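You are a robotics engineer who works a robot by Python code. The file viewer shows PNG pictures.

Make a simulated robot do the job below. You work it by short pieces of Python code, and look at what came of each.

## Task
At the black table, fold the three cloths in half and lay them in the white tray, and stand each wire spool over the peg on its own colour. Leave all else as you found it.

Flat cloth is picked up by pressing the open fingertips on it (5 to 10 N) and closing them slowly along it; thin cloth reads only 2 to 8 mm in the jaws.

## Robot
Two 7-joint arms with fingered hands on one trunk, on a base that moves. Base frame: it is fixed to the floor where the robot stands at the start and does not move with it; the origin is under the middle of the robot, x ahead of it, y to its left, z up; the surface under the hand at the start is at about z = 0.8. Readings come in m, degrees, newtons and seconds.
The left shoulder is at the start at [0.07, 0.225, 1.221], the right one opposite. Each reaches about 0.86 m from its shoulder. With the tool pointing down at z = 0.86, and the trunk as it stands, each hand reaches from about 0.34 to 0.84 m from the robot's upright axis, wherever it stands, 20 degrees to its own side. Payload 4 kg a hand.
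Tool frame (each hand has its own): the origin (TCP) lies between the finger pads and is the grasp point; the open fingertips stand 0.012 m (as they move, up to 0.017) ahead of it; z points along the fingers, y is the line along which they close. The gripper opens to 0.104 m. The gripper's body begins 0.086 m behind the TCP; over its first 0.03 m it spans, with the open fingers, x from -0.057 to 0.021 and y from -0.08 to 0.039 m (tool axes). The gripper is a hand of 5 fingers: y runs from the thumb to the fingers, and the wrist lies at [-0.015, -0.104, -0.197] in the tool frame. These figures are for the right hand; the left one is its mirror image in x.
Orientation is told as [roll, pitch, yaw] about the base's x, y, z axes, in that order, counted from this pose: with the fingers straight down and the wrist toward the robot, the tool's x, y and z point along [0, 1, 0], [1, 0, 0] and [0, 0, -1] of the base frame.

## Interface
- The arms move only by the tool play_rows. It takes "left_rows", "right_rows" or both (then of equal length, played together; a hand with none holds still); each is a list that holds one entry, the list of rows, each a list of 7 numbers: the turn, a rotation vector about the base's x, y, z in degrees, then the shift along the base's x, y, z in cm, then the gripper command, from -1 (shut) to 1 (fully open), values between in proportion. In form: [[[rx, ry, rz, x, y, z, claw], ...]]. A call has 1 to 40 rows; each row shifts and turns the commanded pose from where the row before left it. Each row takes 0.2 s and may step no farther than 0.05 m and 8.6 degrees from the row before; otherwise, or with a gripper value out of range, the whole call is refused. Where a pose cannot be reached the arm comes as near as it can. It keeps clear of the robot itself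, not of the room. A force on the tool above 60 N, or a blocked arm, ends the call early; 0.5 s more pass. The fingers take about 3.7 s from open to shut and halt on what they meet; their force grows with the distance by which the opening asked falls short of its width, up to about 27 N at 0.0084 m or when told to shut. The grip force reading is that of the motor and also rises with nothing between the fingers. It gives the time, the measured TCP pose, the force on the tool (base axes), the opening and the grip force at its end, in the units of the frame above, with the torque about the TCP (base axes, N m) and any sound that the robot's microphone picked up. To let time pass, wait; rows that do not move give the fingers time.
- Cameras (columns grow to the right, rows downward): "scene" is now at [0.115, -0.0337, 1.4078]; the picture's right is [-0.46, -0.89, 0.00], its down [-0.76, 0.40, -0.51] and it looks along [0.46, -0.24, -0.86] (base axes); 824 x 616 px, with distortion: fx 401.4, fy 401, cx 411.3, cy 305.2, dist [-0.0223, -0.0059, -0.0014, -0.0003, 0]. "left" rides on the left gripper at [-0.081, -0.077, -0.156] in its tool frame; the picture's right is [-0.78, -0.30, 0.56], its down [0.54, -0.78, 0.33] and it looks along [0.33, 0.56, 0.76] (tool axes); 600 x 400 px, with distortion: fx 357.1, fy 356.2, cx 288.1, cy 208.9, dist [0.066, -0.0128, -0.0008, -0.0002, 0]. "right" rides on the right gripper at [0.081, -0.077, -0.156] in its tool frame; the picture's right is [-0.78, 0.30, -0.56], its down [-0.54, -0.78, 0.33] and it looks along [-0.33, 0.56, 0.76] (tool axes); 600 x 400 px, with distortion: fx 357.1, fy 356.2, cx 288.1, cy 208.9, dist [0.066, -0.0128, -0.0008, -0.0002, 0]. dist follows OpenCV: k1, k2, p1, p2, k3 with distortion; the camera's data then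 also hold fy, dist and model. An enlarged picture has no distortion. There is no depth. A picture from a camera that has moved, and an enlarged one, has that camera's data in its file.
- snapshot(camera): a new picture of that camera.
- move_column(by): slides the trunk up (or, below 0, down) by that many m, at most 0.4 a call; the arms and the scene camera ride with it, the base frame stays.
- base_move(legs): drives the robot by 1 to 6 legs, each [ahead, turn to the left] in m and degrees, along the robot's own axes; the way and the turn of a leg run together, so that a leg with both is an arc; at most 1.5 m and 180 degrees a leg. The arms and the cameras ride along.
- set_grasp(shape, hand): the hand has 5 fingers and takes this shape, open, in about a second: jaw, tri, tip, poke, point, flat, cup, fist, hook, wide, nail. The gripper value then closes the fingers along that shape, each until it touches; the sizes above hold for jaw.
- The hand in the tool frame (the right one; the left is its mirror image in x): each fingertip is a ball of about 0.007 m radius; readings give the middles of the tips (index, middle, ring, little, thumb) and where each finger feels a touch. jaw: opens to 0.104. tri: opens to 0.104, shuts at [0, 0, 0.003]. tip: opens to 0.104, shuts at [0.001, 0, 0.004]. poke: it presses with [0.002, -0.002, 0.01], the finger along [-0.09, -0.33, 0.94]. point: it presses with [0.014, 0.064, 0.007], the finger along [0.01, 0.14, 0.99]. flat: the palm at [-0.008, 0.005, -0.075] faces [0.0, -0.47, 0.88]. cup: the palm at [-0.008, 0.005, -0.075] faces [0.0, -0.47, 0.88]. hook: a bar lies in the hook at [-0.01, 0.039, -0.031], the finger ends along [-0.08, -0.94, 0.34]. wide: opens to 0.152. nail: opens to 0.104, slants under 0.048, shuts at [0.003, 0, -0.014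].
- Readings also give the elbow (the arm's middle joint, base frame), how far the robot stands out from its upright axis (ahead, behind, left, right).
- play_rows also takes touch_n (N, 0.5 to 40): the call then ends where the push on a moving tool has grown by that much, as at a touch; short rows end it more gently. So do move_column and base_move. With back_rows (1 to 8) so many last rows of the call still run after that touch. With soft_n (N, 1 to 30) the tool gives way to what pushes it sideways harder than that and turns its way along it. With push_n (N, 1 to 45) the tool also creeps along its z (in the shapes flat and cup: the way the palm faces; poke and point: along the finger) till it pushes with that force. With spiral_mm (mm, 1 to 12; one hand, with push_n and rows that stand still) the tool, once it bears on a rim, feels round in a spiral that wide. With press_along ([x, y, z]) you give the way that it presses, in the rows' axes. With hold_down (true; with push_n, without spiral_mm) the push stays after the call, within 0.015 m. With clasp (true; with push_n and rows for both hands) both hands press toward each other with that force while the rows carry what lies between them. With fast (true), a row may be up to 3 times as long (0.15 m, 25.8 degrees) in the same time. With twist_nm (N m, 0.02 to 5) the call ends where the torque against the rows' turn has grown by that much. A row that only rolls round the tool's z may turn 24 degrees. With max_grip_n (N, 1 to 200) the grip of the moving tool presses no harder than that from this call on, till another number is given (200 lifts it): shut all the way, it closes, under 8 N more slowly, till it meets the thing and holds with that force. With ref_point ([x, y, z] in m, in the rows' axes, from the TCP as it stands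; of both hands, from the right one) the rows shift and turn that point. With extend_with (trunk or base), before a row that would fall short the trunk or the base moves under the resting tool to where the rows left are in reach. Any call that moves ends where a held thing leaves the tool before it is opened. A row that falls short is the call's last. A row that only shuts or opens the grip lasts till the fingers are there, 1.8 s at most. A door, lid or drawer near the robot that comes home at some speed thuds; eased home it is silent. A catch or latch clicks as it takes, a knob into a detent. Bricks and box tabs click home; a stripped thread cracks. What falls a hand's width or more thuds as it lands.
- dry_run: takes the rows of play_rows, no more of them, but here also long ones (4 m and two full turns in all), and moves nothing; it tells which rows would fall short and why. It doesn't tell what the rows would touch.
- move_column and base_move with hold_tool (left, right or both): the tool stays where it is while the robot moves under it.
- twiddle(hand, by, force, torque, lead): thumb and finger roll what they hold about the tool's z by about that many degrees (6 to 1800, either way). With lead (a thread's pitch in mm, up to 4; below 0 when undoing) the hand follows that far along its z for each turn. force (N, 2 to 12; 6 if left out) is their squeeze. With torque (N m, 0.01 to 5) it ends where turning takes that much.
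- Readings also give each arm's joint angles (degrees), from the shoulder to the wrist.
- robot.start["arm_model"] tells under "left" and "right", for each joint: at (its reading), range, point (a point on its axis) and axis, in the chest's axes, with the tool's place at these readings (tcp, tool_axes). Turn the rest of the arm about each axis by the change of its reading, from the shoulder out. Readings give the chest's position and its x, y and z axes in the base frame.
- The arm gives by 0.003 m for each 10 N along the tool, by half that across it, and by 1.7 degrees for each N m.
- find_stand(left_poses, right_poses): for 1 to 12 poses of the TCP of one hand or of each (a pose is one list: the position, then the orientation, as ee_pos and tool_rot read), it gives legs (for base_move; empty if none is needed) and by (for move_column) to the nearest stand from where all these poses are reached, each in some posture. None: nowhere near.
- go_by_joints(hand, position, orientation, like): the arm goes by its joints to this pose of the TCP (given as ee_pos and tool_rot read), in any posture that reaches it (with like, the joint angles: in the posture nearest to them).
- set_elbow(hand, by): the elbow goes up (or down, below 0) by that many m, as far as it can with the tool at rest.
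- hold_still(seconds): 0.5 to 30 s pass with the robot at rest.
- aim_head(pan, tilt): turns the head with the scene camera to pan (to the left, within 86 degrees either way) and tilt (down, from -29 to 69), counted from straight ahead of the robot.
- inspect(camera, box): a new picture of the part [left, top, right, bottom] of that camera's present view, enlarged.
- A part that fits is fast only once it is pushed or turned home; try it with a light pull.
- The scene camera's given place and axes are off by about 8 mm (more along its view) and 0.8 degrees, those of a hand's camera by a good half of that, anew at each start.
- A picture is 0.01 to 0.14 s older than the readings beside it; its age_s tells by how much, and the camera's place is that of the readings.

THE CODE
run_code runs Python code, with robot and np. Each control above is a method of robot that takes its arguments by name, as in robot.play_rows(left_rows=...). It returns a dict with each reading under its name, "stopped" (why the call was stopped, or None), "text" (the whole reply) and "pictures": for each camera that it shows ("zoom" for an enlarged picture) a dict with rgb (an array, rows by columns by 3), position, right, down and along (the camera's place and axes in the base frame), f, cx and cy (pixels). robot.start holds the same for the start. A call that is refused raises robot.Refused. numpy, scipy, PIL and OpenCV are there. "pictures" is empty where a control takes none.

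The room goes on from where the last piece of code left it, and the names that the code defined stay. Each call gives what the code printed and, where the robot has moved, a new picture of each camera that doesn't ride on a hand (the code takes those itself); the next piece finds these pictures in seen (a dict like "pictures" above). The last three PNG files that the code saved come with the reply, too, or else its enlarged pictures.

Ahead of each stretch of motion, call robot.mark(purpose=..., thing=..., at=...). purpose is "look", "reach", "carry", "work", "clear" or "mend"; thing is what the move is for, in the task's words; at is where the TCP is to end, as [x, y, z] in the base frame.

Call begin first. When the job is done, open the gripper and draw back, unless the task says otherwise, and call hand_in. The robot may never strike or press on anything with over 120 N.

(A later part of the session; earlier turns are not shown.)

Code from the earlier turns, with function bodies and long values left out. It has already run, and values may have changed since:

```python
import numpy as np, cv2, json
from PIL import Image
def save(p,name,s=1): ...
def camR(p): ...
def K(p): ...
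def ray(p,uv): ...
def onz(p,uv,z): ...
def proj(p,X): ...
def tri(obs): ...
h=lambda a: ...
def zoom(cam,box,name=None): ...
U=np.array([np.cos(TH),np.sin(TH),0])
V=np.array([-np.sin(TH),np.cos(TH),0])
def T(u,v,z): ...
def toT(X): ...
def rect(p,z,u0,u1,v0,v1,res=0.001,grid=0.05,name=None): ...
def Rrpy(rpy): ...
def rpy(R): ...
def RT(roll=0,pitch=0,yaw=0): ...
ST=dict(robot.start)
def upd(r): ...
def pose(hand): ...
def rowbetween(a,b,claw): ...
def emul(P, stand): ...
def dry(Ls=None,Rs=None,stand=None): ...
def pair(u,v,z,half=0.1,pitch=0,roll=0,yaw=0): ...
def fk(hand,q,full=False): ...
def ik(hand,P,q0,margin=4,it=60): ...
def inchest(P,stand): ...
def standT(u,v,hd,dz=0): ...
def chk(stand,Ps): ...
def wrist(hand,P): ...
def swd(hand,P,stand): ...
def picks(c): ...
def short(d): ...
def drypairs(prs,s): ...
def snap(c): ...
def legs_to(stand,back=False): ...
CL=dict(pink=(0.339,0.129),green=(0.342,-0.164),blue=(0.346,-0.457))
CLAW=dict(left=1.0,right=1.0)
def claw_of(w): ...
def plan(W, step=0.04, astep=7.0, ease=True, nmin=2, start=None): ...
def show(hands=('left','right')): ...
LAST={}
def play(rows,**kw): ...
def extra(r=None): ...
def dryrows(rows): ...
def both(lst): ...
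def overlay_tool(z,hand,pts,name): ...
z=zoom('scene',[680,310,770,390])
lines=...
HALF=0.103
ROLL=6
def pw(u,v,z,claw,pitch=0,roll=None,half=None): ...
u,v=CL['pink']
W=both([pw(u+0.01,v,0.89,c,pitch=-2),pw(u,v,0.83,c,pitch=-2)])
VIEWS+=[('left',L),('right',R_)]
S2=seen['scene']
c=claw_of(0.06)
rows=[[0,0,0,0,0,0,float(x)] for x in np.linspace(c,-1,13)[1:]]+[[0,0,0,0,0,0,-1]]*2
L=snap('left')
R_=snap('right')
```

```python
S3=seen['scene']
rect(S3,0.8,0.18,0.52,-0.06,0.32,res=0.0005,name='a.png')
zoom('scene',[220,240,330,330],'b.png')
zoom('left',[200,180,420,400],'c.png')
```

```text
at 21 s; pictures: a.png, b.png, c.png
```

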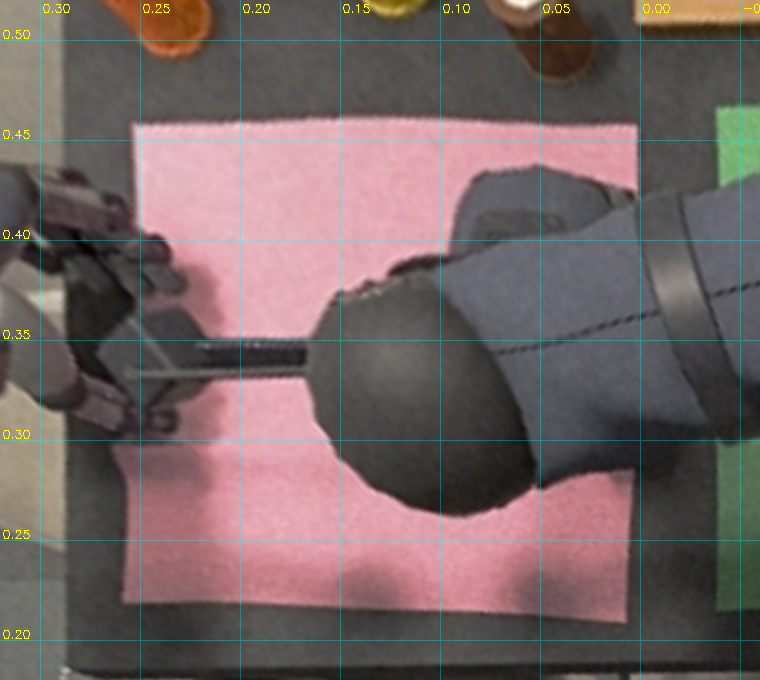

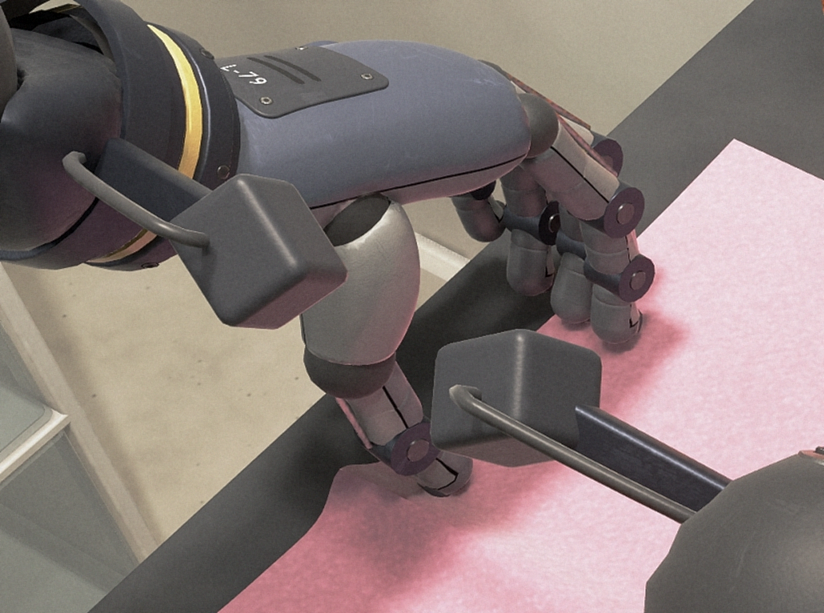

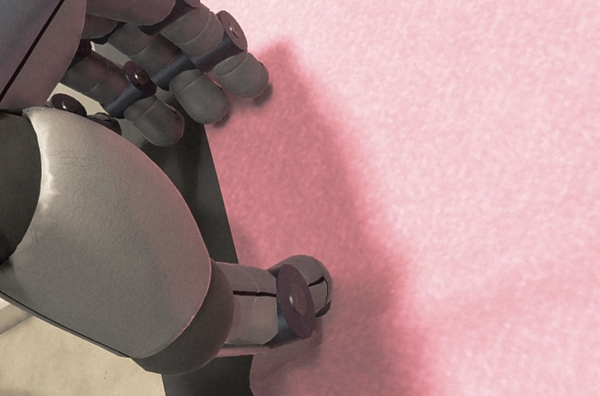

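```python
c=claw_of(0.047)
rows=[[0,0,0,0,0,0,c]]*2+[[0,0,0,0,0,0,float(x)] for x in np.linspace(c,-1,11)[1:]]+[[0,0,0,0,0,0,-1]]*2
play(dict(left=rows,right=rows),push_n=8);show();extra()
for hd in('left','right'): print(hd,ST[hd+'_fingertips'])
zoom('scene',[220,240,330,330],'a.png')
L=snap('left');R_=snap('right');save(L,'b.png',1.5);save(R_,'c.png',1.5)
```

```text
t 22.6 stopped: stopped in row 1 (right hand): the held thing left the tool; the commanded pose is now the measured one
  left uvz [0.3406 0.2308 0.8139] rpy [-5.9 -1.5  0.1] F [-2.8, -0.5, 3.2] w 0.0482 gf 0.0 q [48.4, 51.5, -64.2, 79.0, 77.0, -39.3, -6.0]
  right uvz [0.3427 0.0267 0.8133] rpy [ 6.2 -2.4  0. ] F [0.5, -0.4, 4.9] w 0.0438 gf 0.1 q [51.1, -3.9, -83.6, 78.1, 10.8, -95.6, 106.6]
  * left joints allow a turn about the tool's z of : [70.0, -160.0]
  * right joints allow a turn about the tool's z of : [30.0, -100.0]
  * stopped in row 1 (right hand) : the held thing left the tool; the commanded pose is now the measured one
left [[-0.0056, 0.0305, 0.004], [0.0105, 0.03, 0.004], [0.0272, 0.0309, 0.0002], [0.0429, 0.0335, -0.0112], [0.0003, -0.0328, 0.0023]]
right [[0.0062, 0.0306, 0.0045], [-0.0108, 0.0297, 0.0042], [-0.0268, 0.031, -0.0003], [-0.0427, 0.0324, -0.0118], [0.0001, -0.0279, 0.0023]]
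at 23 s; pictures: scene, a.png, b.png, c.png
```

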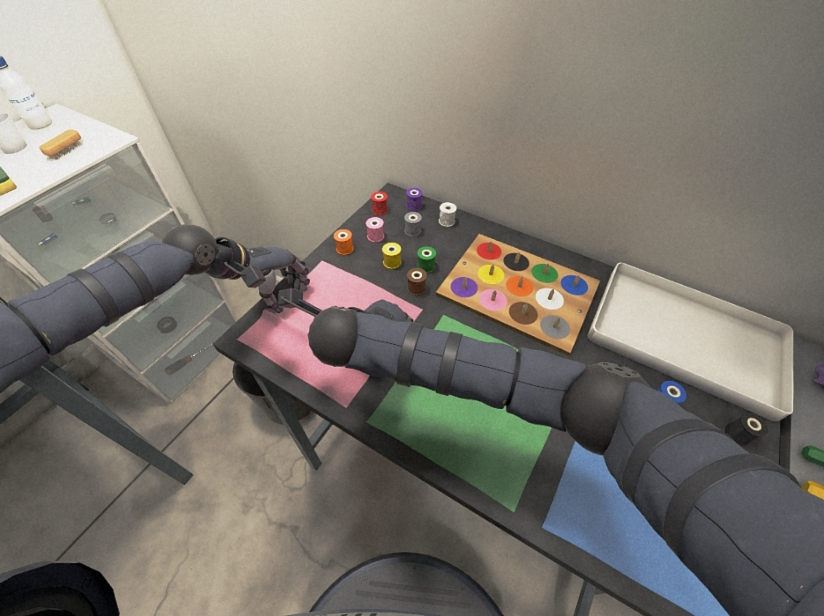

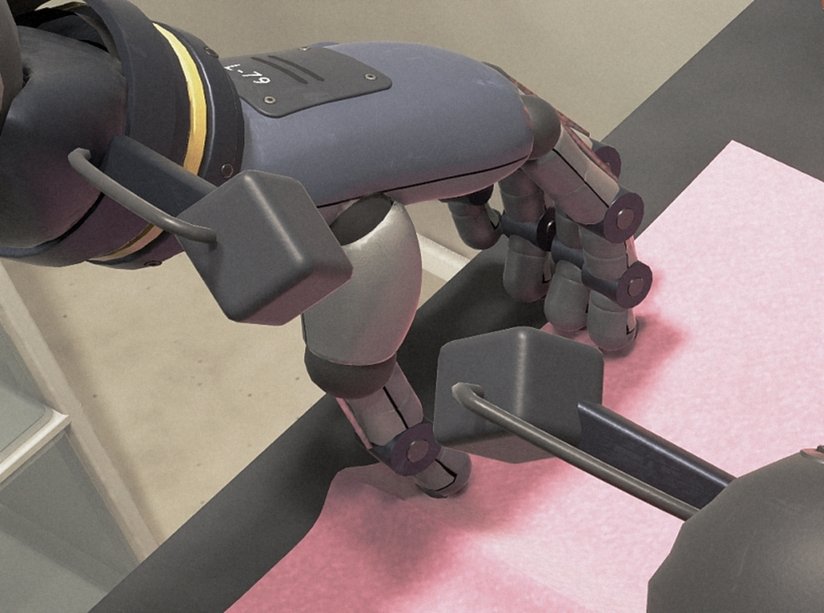

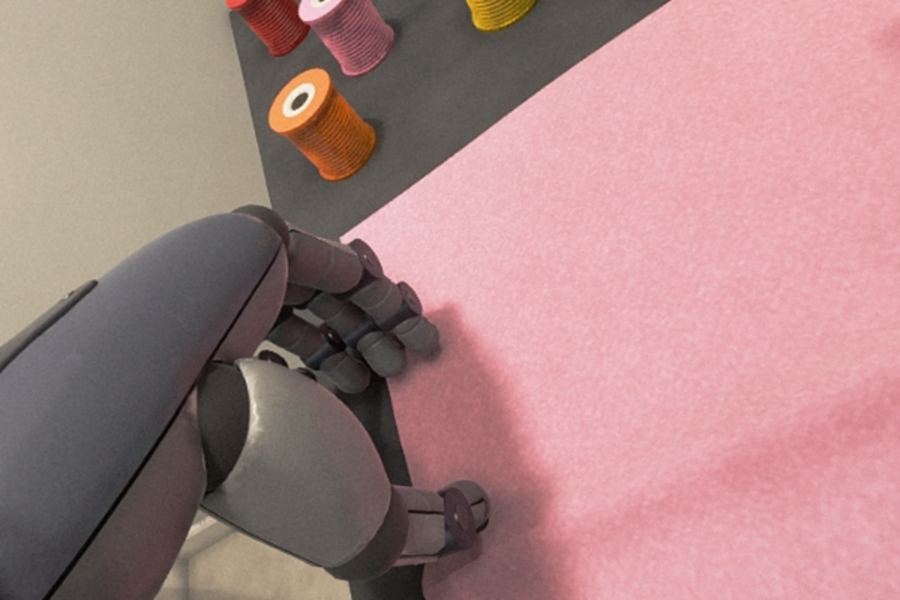

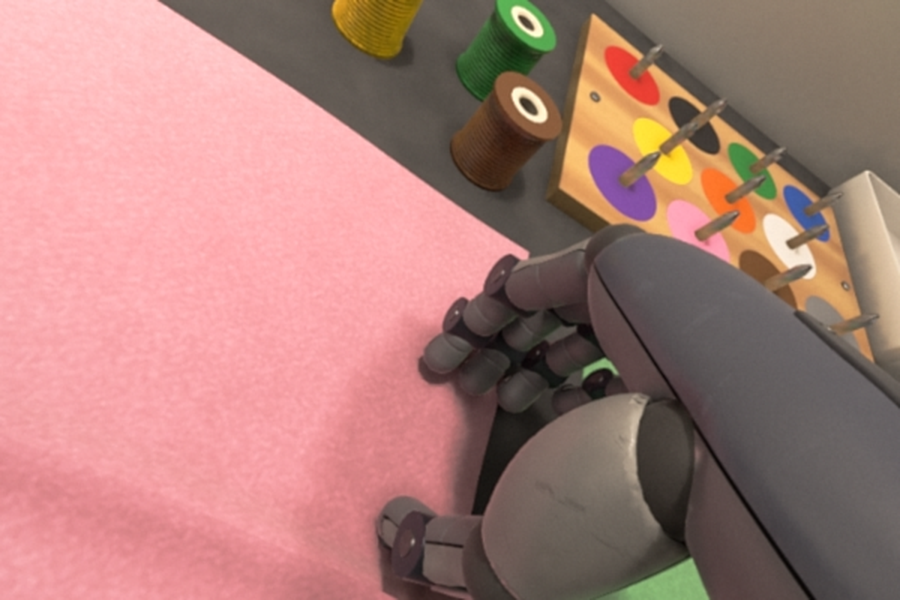

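```python
S3=seen['scene']
print(LAST['text'][-900:])
a=rect(S3,0.8,0.18,0.52,-0.06,0.32,res=0.0005,name='a.png')
rect(L,0.8,0.18,0.52,-0.06,0.32,res=0.0005,name='b.png')
rect(R_,0.8,0.18,0.52,-0.06,0.32,res=0.0005,name='c.png')
ims=[np.array(Image.open(n)) for n in('a.png','b.png','c.png')]
Image.fromarray(np.hstack(ims)).save('a.png')
zoom('scene',[300,340,390,415],'b.png')
zoom('right',[150,230,400,400],'c.png')
```

```text
[0.5, -0.4, 4.9]
right_wrist_torque: [0.27, 0.06, -0.13]
right_grip_width: 0.0438
right_finger_force: 0.1
right_shape: jaw
right_fingertips: [[0.0062, 0.0306, 0.0045], [-0.0108, 0.0297, 0.0042], [-0.0268, 0.031, -0.0003], [-0.0427, 0.0324, -0.0118], [0.0001, -0.0279, 0.0023]]
right_joint angles: [51.1, -3.9, -83.6, 78.1, 10.8, -95.6, 106.6]
right_elbow: [0.266, -0.344, 1.017]
left joints allow a turn about the tool's z of: [70.0, -160.0]
right joints allow a turn about the tool's z of: [30.0, -100.0]
trunk travel left (down, up): [-0.716, 0.224]
robot x, y, heading: [-0.1011, -0.2818, 20.1]
stands out: [0.67, 0.27, 0.54, 0.31]
chest position: [-0.1041, -0.2851, 1.2205]
chest axes: [[0.9392, 0.3433, 0.0006], [-0.3433, 0.9392, 0.0004], [-0.0004, -0.0005, 1.0]]
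head pan, tilt: [5.1, 52.0]
stopped in row 1 (right hand): the held thing left the tool; the commanded pose is now the measured one
at 23 s; pictures: b.png, c.png
```

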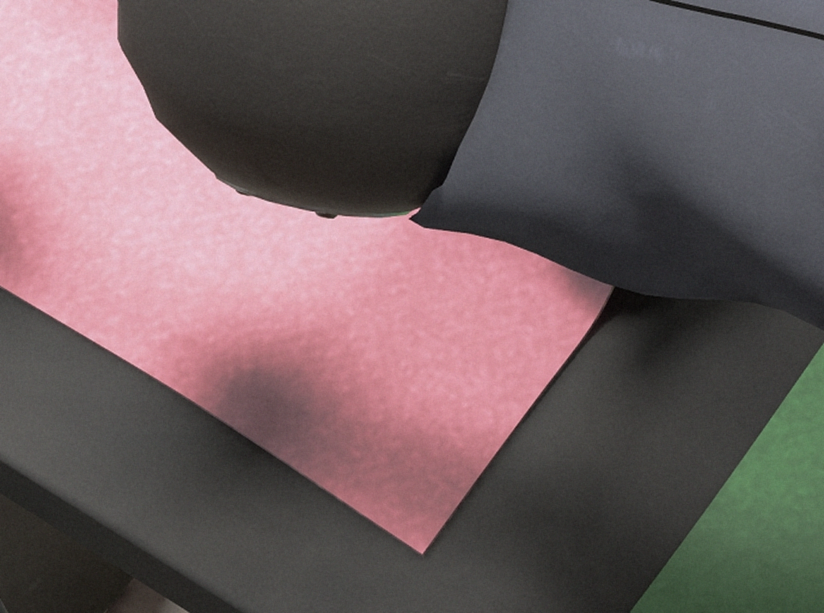

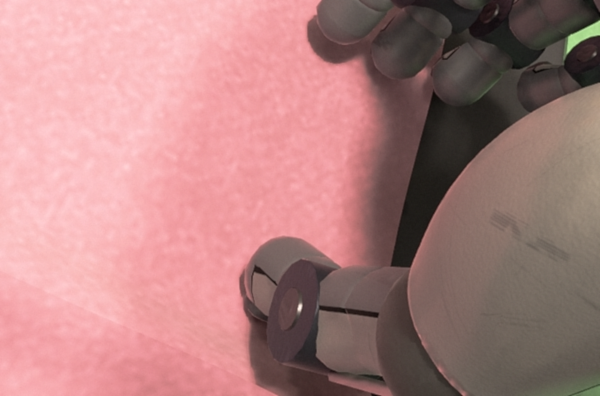

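View /workdir/runs/start0/a.png

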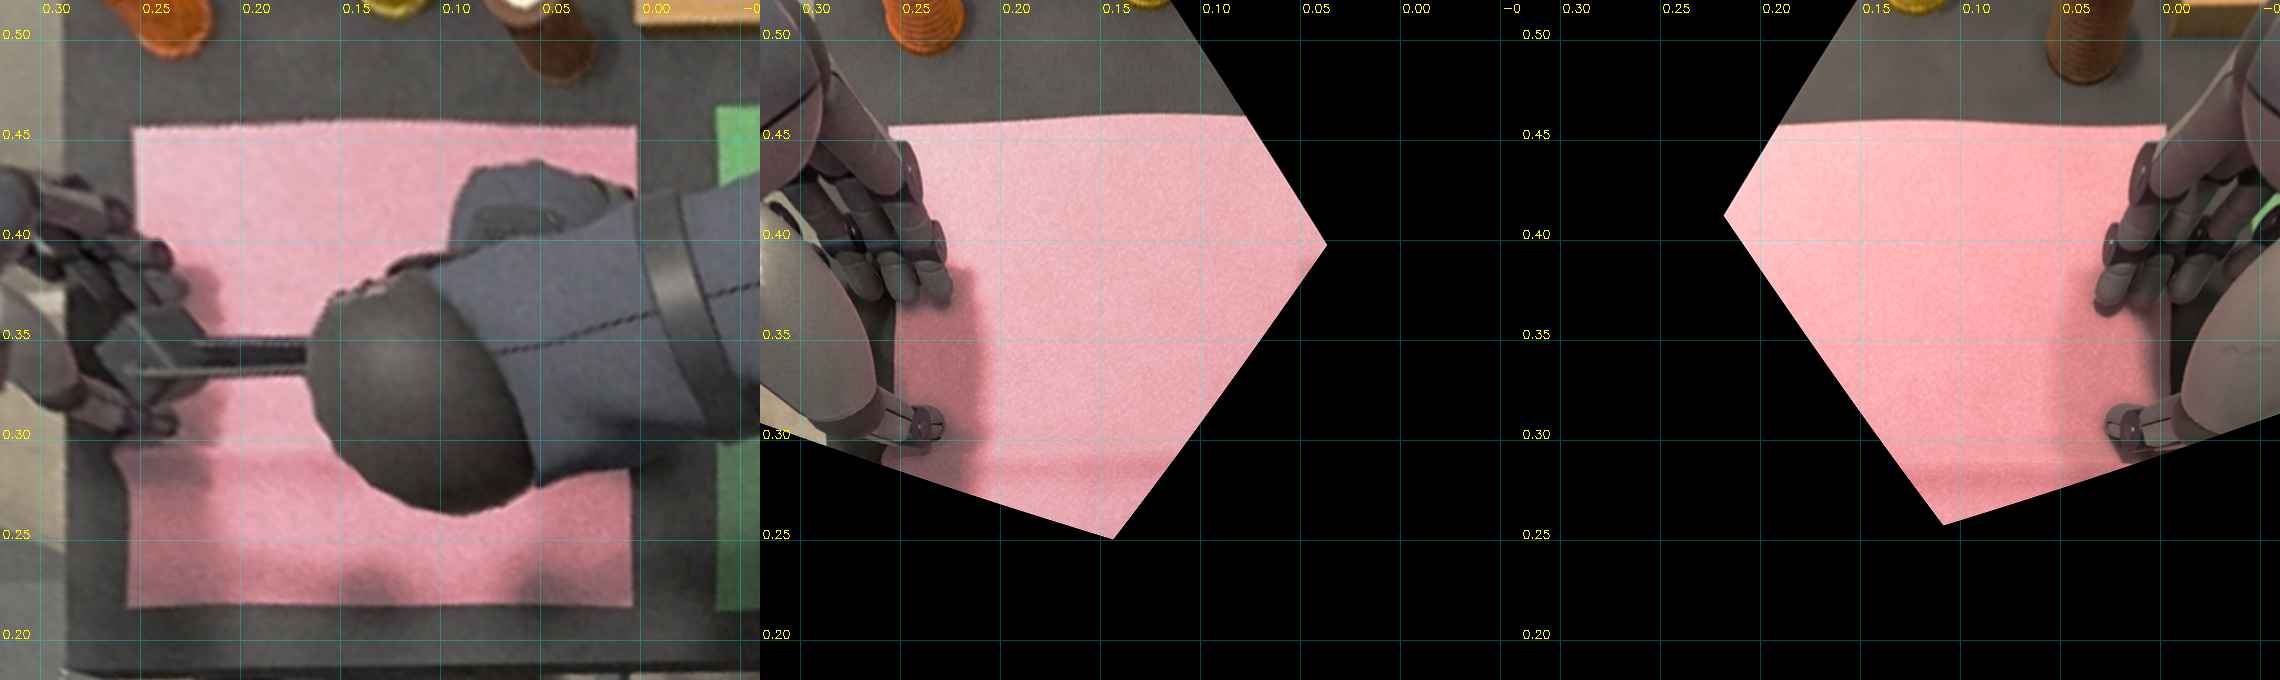

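```python
rows={}
for hd,sg in(('left',-1),('right',1)):
    p,R=pose(hd);Rn=RT(sg*5,-3.6,0)
    c=claw_of(ST[hd+'_grip_width']);
    rows[hd]=[rowbetween((p,R),(p+np.array([0,0,-0.003]),Rn),CLAW[hd] if False else claw_of(0.047))]+[[0,0,0,0,0,0,claw_of(0.047)]]*3
play(rows);show();extra()
for hd in('left','right'):
    p,R=pose(hd);print(hd,ST[hd+'_wrist_torque']);print(np.array([toT(p+R@np.array(t)) for t in ST[hd+'_fingertips']]))
```

```text
t 23.9 stopped: None
  left uvz [0.3406 0.2312 0.8152] rpy [-4.8 -3.6  0.2] F [-2.4, -1.0, 8.4] w 0.0466 gf 0.1 q [47.2, 52.3, -64.0, 80.4, 75.4, -36.6, -5.2]
  right uvz [0.3424 0.027  0.8136] rpy [ 5.2 -3.2 -0. ] F [4.9, -1.7, 11.2] w 0.0475 gf 0.1 q [52.5, -4.7, -85.4, 76.8, 12.1, -95.9, 107.3]
  * left_mean force : [-2.7, -0.83, 7.69]
  * right_mean force : [4.29, -1.59, 10.15]
  * left joints allow a turn about the tool's z of : [80.0, -170.0]
  * right joints allow a turn about the tool's z of : [30.0, -100.0]
left [0.11, 0.35, 0.23]
[[0.3712 0.2254 0.8136]
 [0.3708 0.2414 0.8122]
 [0.3714 0.2584 0.8147]
 [0.3734 0.275  0.8249]
 [0.3098 0.2309 0.8103]]
right [0.43, 0.58, 0.05]
[[ 0.3732  0.0336  0.8114]
 [ 0.374   0.0158  0.8103]
 [ 0.3735  0.0003  0.8132]
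 [ 0.3743 -0.0166  0.8233]
 [ 0.3112  0.0275  0.8092]]
at 24 s; pictures: scene
```

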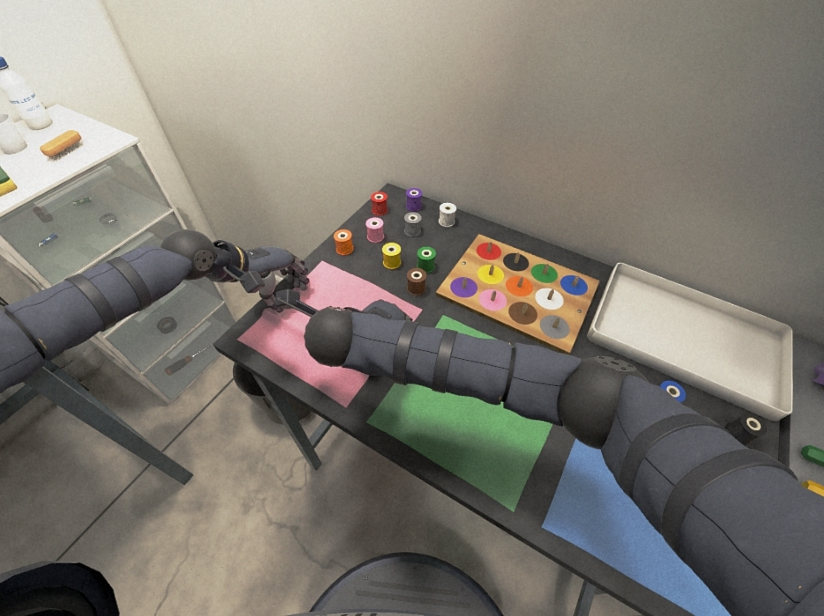

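```python
c=claw_of(0.047)
rv=list(V*1.9)
rows=dict(left=[rv+[0,0,-0.1,c],[0,0,0,0,0,0,-1],[0,0,0,0,0,0,-1]],right=[list(V*1.7)+[0,0,-0.04,c],[0,0,0,0,0,0,-1],[0,0,0,0,0,0,-1]])
rows={k:[[float(x) for x in r] for r in v] for k,v in rows.items()}
play(rows);show();extra()
def tips():
    for hd in('left','right'):
        p,R=pose(hd);print(hd,ST[hd+'_wrist_torque']);print(np.array([toT(p+R@np.array(t)) for t in ST[hd+'_fingertips']]))
tips()
zoom('scene',[220,240,330,330],'a.png')
L=snap('left');R_=snap('right');save(L,'b.png',1.5);save(R_,'c.png',1.5)
```

```text
t 27.4 stopped: stopped in row 3 (right hand): the held thing left the tool; the commanded pose is now the measured one
  left uvz [0.3413 0.2314 0.8115] rpy [-5.  -2.3  0.1] F [1.3, 0.1, 0.8] w 0.0 gf 27.1 q [47.8, 51.5, -64.3, 79.5, 75.4, -38.1, -5.2]
  right uvz [0.3419 0.0278 0.8118] rpy [ 4.8 -2.2  0.2] F [-1.5, -0.3, 2.7] w 0.0034 gf 0.9 q [52.4, -4.6, -84.9, 76.8, 12.8, -95.7, 106.7]
  * left_mean force : [1.78, -0.01, 3.3]
  * right_mean force : [3.73, -0.83, 6.29]
  * left joints allow a turn about the tool's z of : [70.0, -160.0]
  * right joints allow a turn about the tool's z of : [30.0, -90.0]
  * stopped in row 3 (right hand) : the held thing left the tool; the commanded pose is now the measured one
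left [-0.12, 0.15, 0.11]
[[0.3395 0.2254 0.8092]
 [0.3406 0.2429 0.8087]
 [0.3403 0.2581 0.8078]
 [0.3426 0.2748 0.8192]
 [0.3374 0.2327 0.8127]]
right [0.03, 0.12, -0.2]
[[ 0.3422  0.0343  0.8093]
 [ 0.3651  0.0171  0.8087]
 [ 0.3498 -0.0001  0.8097]
 [ 0.3441 -0.0166  0.8204]
 [ 0.342   0.0228  0.8097]]
at 27 s; pictures: scene, a.png, b.png, c.png
```

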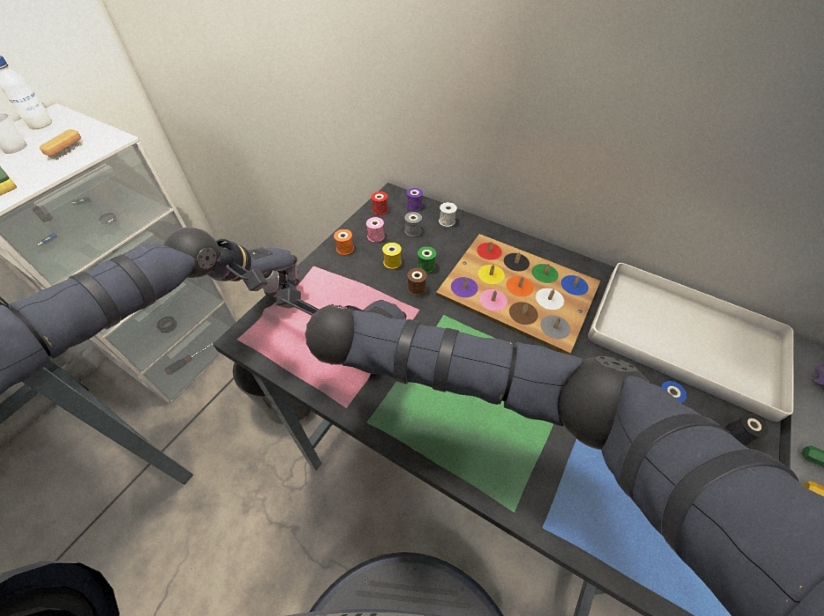

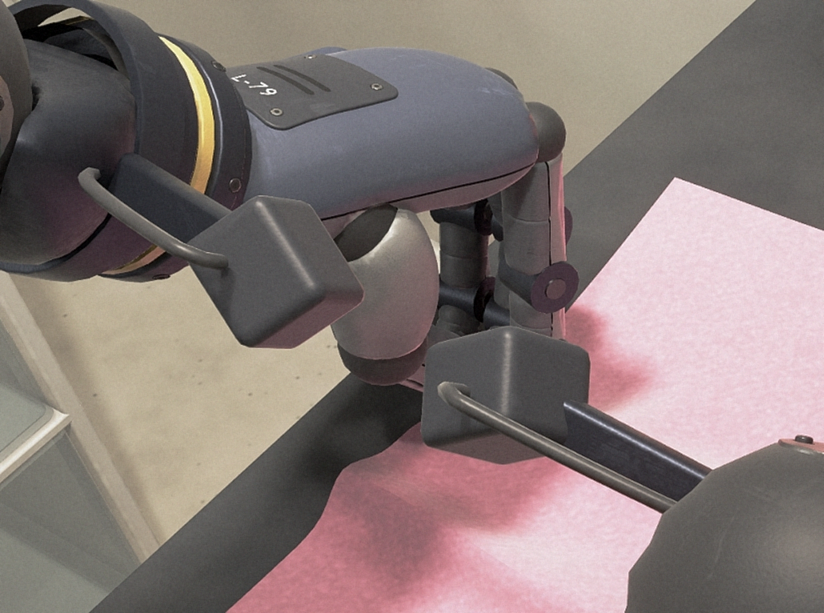

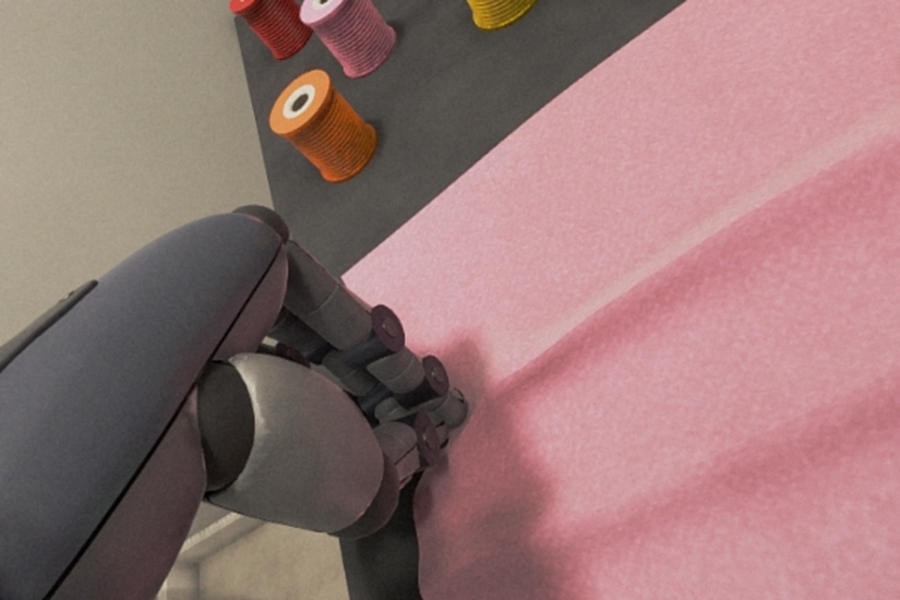

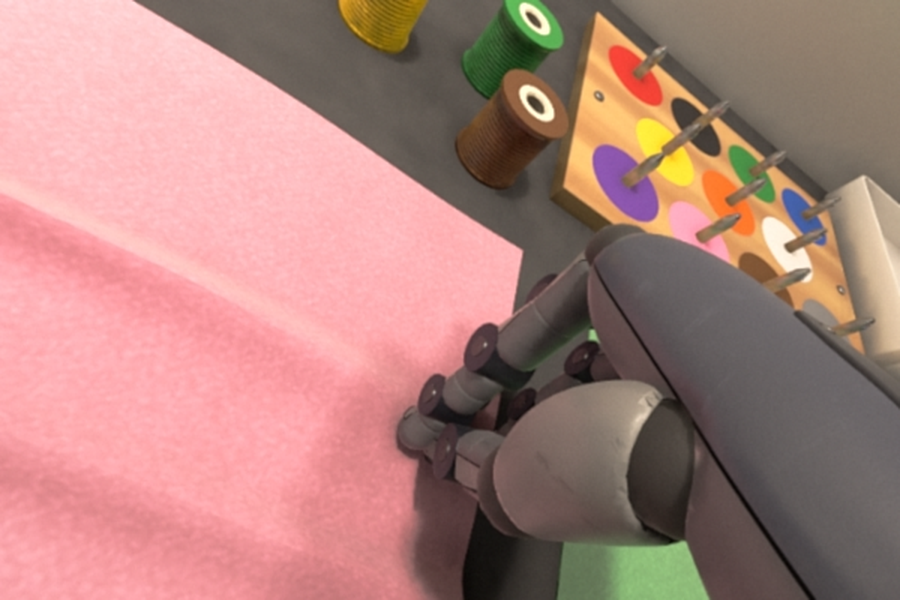

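```python
S4=seen['scene']
ims=[]
for p in(S4,L,R_):
    rect(p,0.8,0.18,0.52,-0.06,0.32,res=0.0006,name='t.png');ims.append(np.array(Image.open('t.png')))
Image.fromarray(np.hstack(ims)).save('r1.png')
zoom('left',[240,210,390,400],'r2.png')
zoom('right',[210,220,360,400],'r3.png')
```

```text
at 27 s; pictures: r1.png, r2.png, r3.png
```

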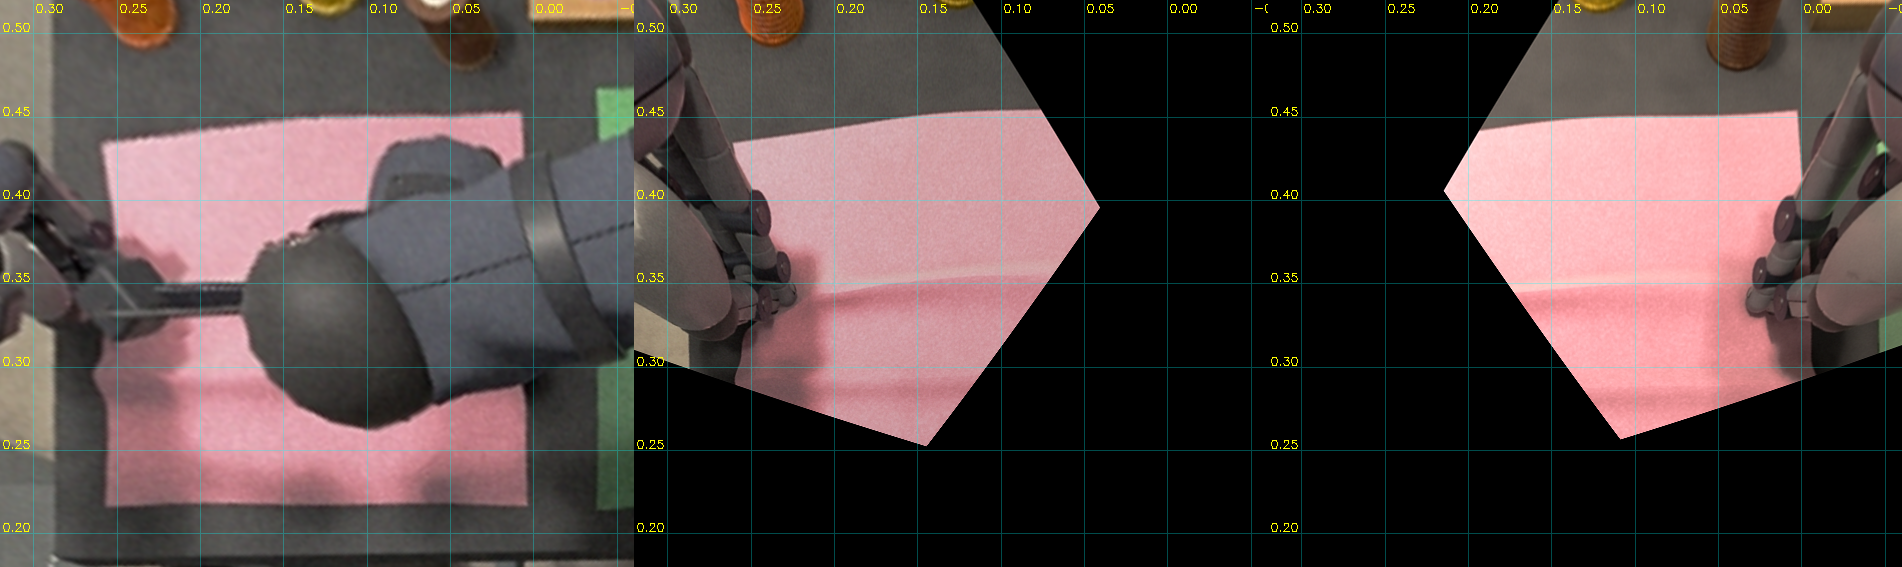

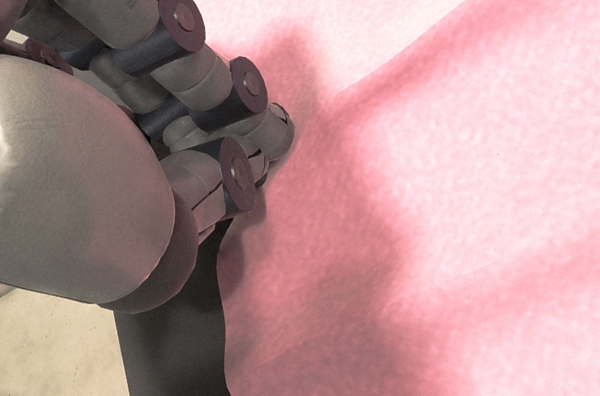

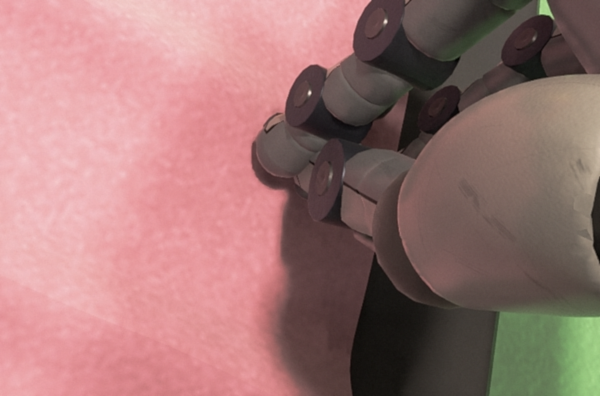

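```python
robot.mark(purpose='mend',thing='pink cloth',at=list(T(0.326,0.229,0.83)))
CLAW.update(left=-1,right=-1)
Wl=[(pose('left')[0]+[0,0,0.018],RT(-5,-1,0),-0.9),(T(0.326,0.229,0.832),RT(-5,-0.9,0),1)]
Wr=[(pose('right')[0]+[0,0,0.018],RT(5,-1,0),-0.9),(T(0.334,0.030,0.832),RT(5,-0.9,0),1)]
rows=plan(dict(left=Wl,right=Wr),step=0.007)
for k in rows: rows[k]+=[[0,0,0,0,0,0,1]]*2
play(rows);show();extra();tips()
def rect3(u0=0.18,u1=0.52,v0=-0.06,v1=0.32,res=0.0006,name='r1.png',z=0.801):
    global L,R_,S
    S=snap('scene');L=snap('left');R_=snap('right')
    ims=[]
    for p in(S,L,R_):
        rect(p,z,u0,u1,v0,v1,res=res,name='t.png');ims.append(np.array(Image.open('t.png')))
    import os;os.remove('t.png')
    Image.fromarray(np.hstack(ims)).save(name)
rect3()
Image.fromarray(np.hstack([L['rgb'],R_['rgb']]).astype(np.uint8)).resize((1800,600)).save('r2.png')
zoom('scene',[220,240,330,330],'r3.png')
```

```text
t 29.7 stopped: None
  left uvz [0.3264 0.2298 0.8315] rpy [-5.2 -0.9  0.1] F [0.0, -0.5, -0.6] w 0.0965 gf 0.0 q [48.5, 54.9, -63.9, 84.5, 74.9, -41.1, -2.1]
  right uvz [0.3354 0.0301 0.8311] rpy [ 5.1 -1.   0.2] F [0.5, -0.2, -0.6] w 0.0983 gf 0.1 q [55.8, -4.6, -86.2, 79.2, 17.8, -97.6, 108.6]
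  * left_mean force : [0.13, -0.62, -0.58]
  * right_mean force : [0.49, -0.18, -0.6]
  * left joints allow a turn about the tool's z of : [90.0, -180.0]
  * right joints allow a turn about the tool's z of : [30.0, -100.0]
left [0.09, -0.03, 0.19]
[[0.3826 0.2235 0.829 ]
 [0.3854 0.2406 0.8277]
 [0.3847 0.257  0.8302]
 [0.382  0.2743 0.8472]
 [0.2676 0.2286 0.8282]]
right [0.28, 0.27, 0.05]
[[ 0.391   0.0369  0.8289]
 [ 0.3944  0.0189  0.8273]
 [ 0.3942  0.0027  0.8293]
 [ 0.3921 -0.0145  0.8471]
 [ 0.2766  0.0298  0.8278]]
at 30 s; pictures: scene, r1.png, r2.png, r3.png
```

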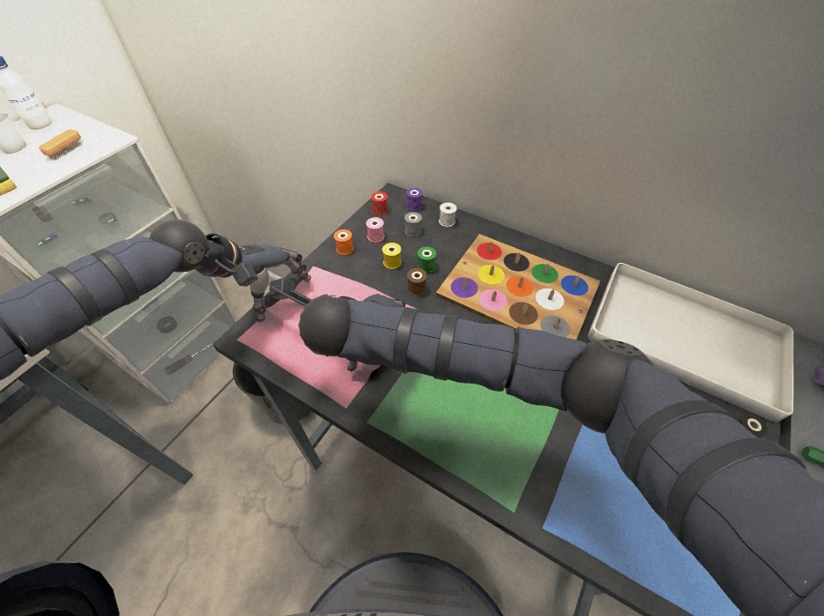

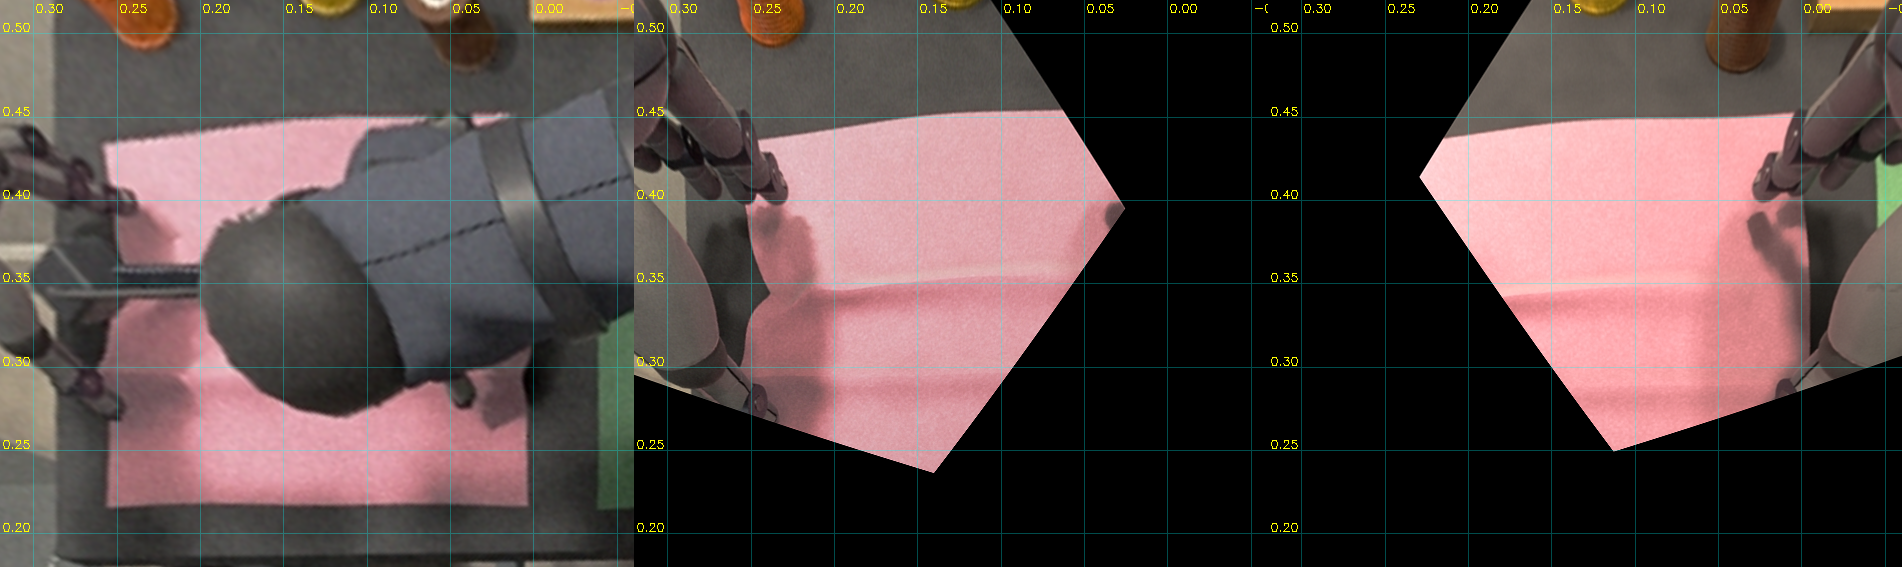

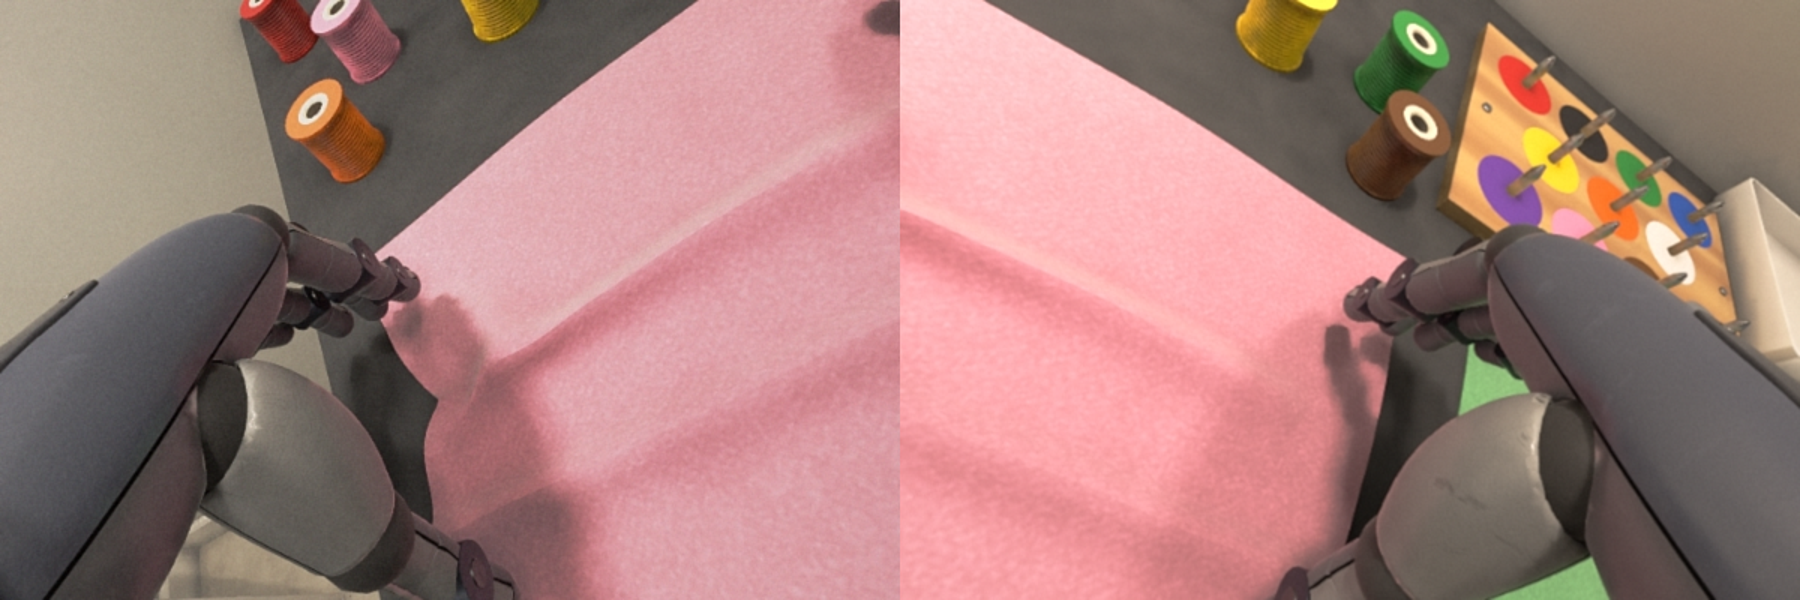

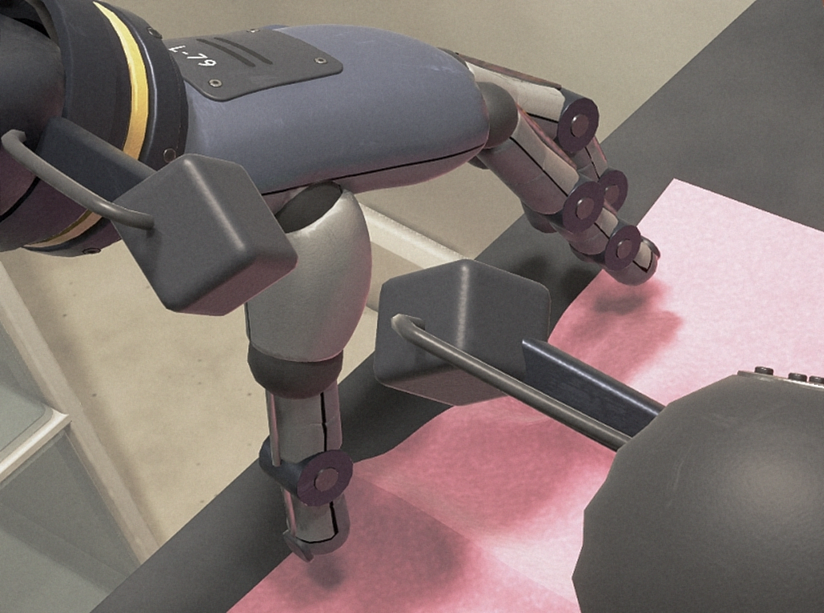

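```python
robot.mark(purpose='work',thing='pink cloth',at=list(T(0.275,0.229,0.812)))
rows=[[0,0,0,0,0,-0.8,1],[0,0,0,0,0,-0.7,1]]+[[0,0,0,0,0,0,1]]*4
play(dict(left=rows,right=rows),push_n=7);show();tips()
def close_rows(w0,w1,n,back=0.5,dpitch=0):
    ws=np.linspace(w0,w1,n+1)[1:];d=-U*(w0-w1)/n*back*100;rv=V*dpitch/n
    return [[float(x) for x in list(rv)+list(d)+[claw_of(w)]] for w in ws]
def stoprow(r):
    import re
    m=re.search(r'stopped in row (\d+)',r['stopped'] or '');return int(m.group(1)) if m else None
rows=close_rows(0.104,0.072,10)
r=play(dict(left=rows,right=rows),push_n=7);show();extra();tips()
rect3()
Image.fromarray(np.hstack([L['rgb'],R_['rgb']]).astype(np.uint8)).resize((1800,600)).save('r2.png')
zoom('scene',[220,240,330,330],'r3.png')
```

```text
t 31.7 stopped: None
  left uvz [0.3268 0.229  0.8116] rpy [-5.  -1.6  0.2] F [-2.4, 1.6, 7.1] w 0.0958 gf 0.0 q [46.6, 53.4, -64.0, 82.1, 74.5, -38.3, -3.7]
  right uvz [0.3348 0.0303 0.812 ] rpy [ 5.2 -1.4  0. ] F [-0.9, -1.5, 5.1] w 0.0982 gf 0.0 q [54.2, -5.1, -87.2, 76.5, 16.1, -95.1, 109.2]
left [-0.09, -0.23, 0.24]
[[0.3839 0.2233 0.8111]
 [0.3863 0.2393 0.809 ]
 [0.3857 0.2569 0.811 ]
 [0.3811 0.274  0.8272]
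 [0.2677 0.2288 0.8089]]
right [0.18, -0.16, -0.08]
[[ 0.3891  0.037   0.8091]
 [ 0.3941  0.0196  0.8086]
 [ 0.3953  0.0032  0.8105]
 [ 0.3912 -0.0146  0.8283]
 [ 0.276   0.0302  0.8082]]
t 34.3 stopped: None
  left uvz [0.3097 0.2287 0.8127] rpy [-5.2 -1.   0.1] F [-1.0, -0.6, 1.8] w 0.0767 gf 5.5 q [45.4, 56.2, -63.8, 85.2, 74.6, -38.2, -2.9]
  right uvz [0.3181 0.0315 0.8126] rpy [ 5.2 -1.  -0.1] F [0.5, 0.2, 8.6] w 0.07 gf 8.7 q [53.2, -6.1, -87.4, 77.6, 15.6, -97.0, 110.2]
  * left joints allow a turn about the tool's z of : [90.0, -180.0]
  * right joints allow a turn about the tool's z of : [20.0, -100.0]
left [0.18, -0.02, 0.22]
[[0.3529 0.2226 0.8102]
 [0.3527 0.2398 0.8103]
 [0.3527 0.2553 0.8107]
 [0.3537 0.2729 0.8231]
 [0.2574 0.2287 0.8099]]
right [0.01, 0.5, -0.07]
[[ 0.3571  0.0377  0.8096]
 [ 0.3648  0.0211  0.8097]
 [ 0.3587  0.0053  0.8109]
 [ 0.3578 -0.0114  0.8211]
 [ 0.2772  0.0322  0.809 ]]
at 34 s; pictures: scene, r1.png, r2.png, r3.png
```

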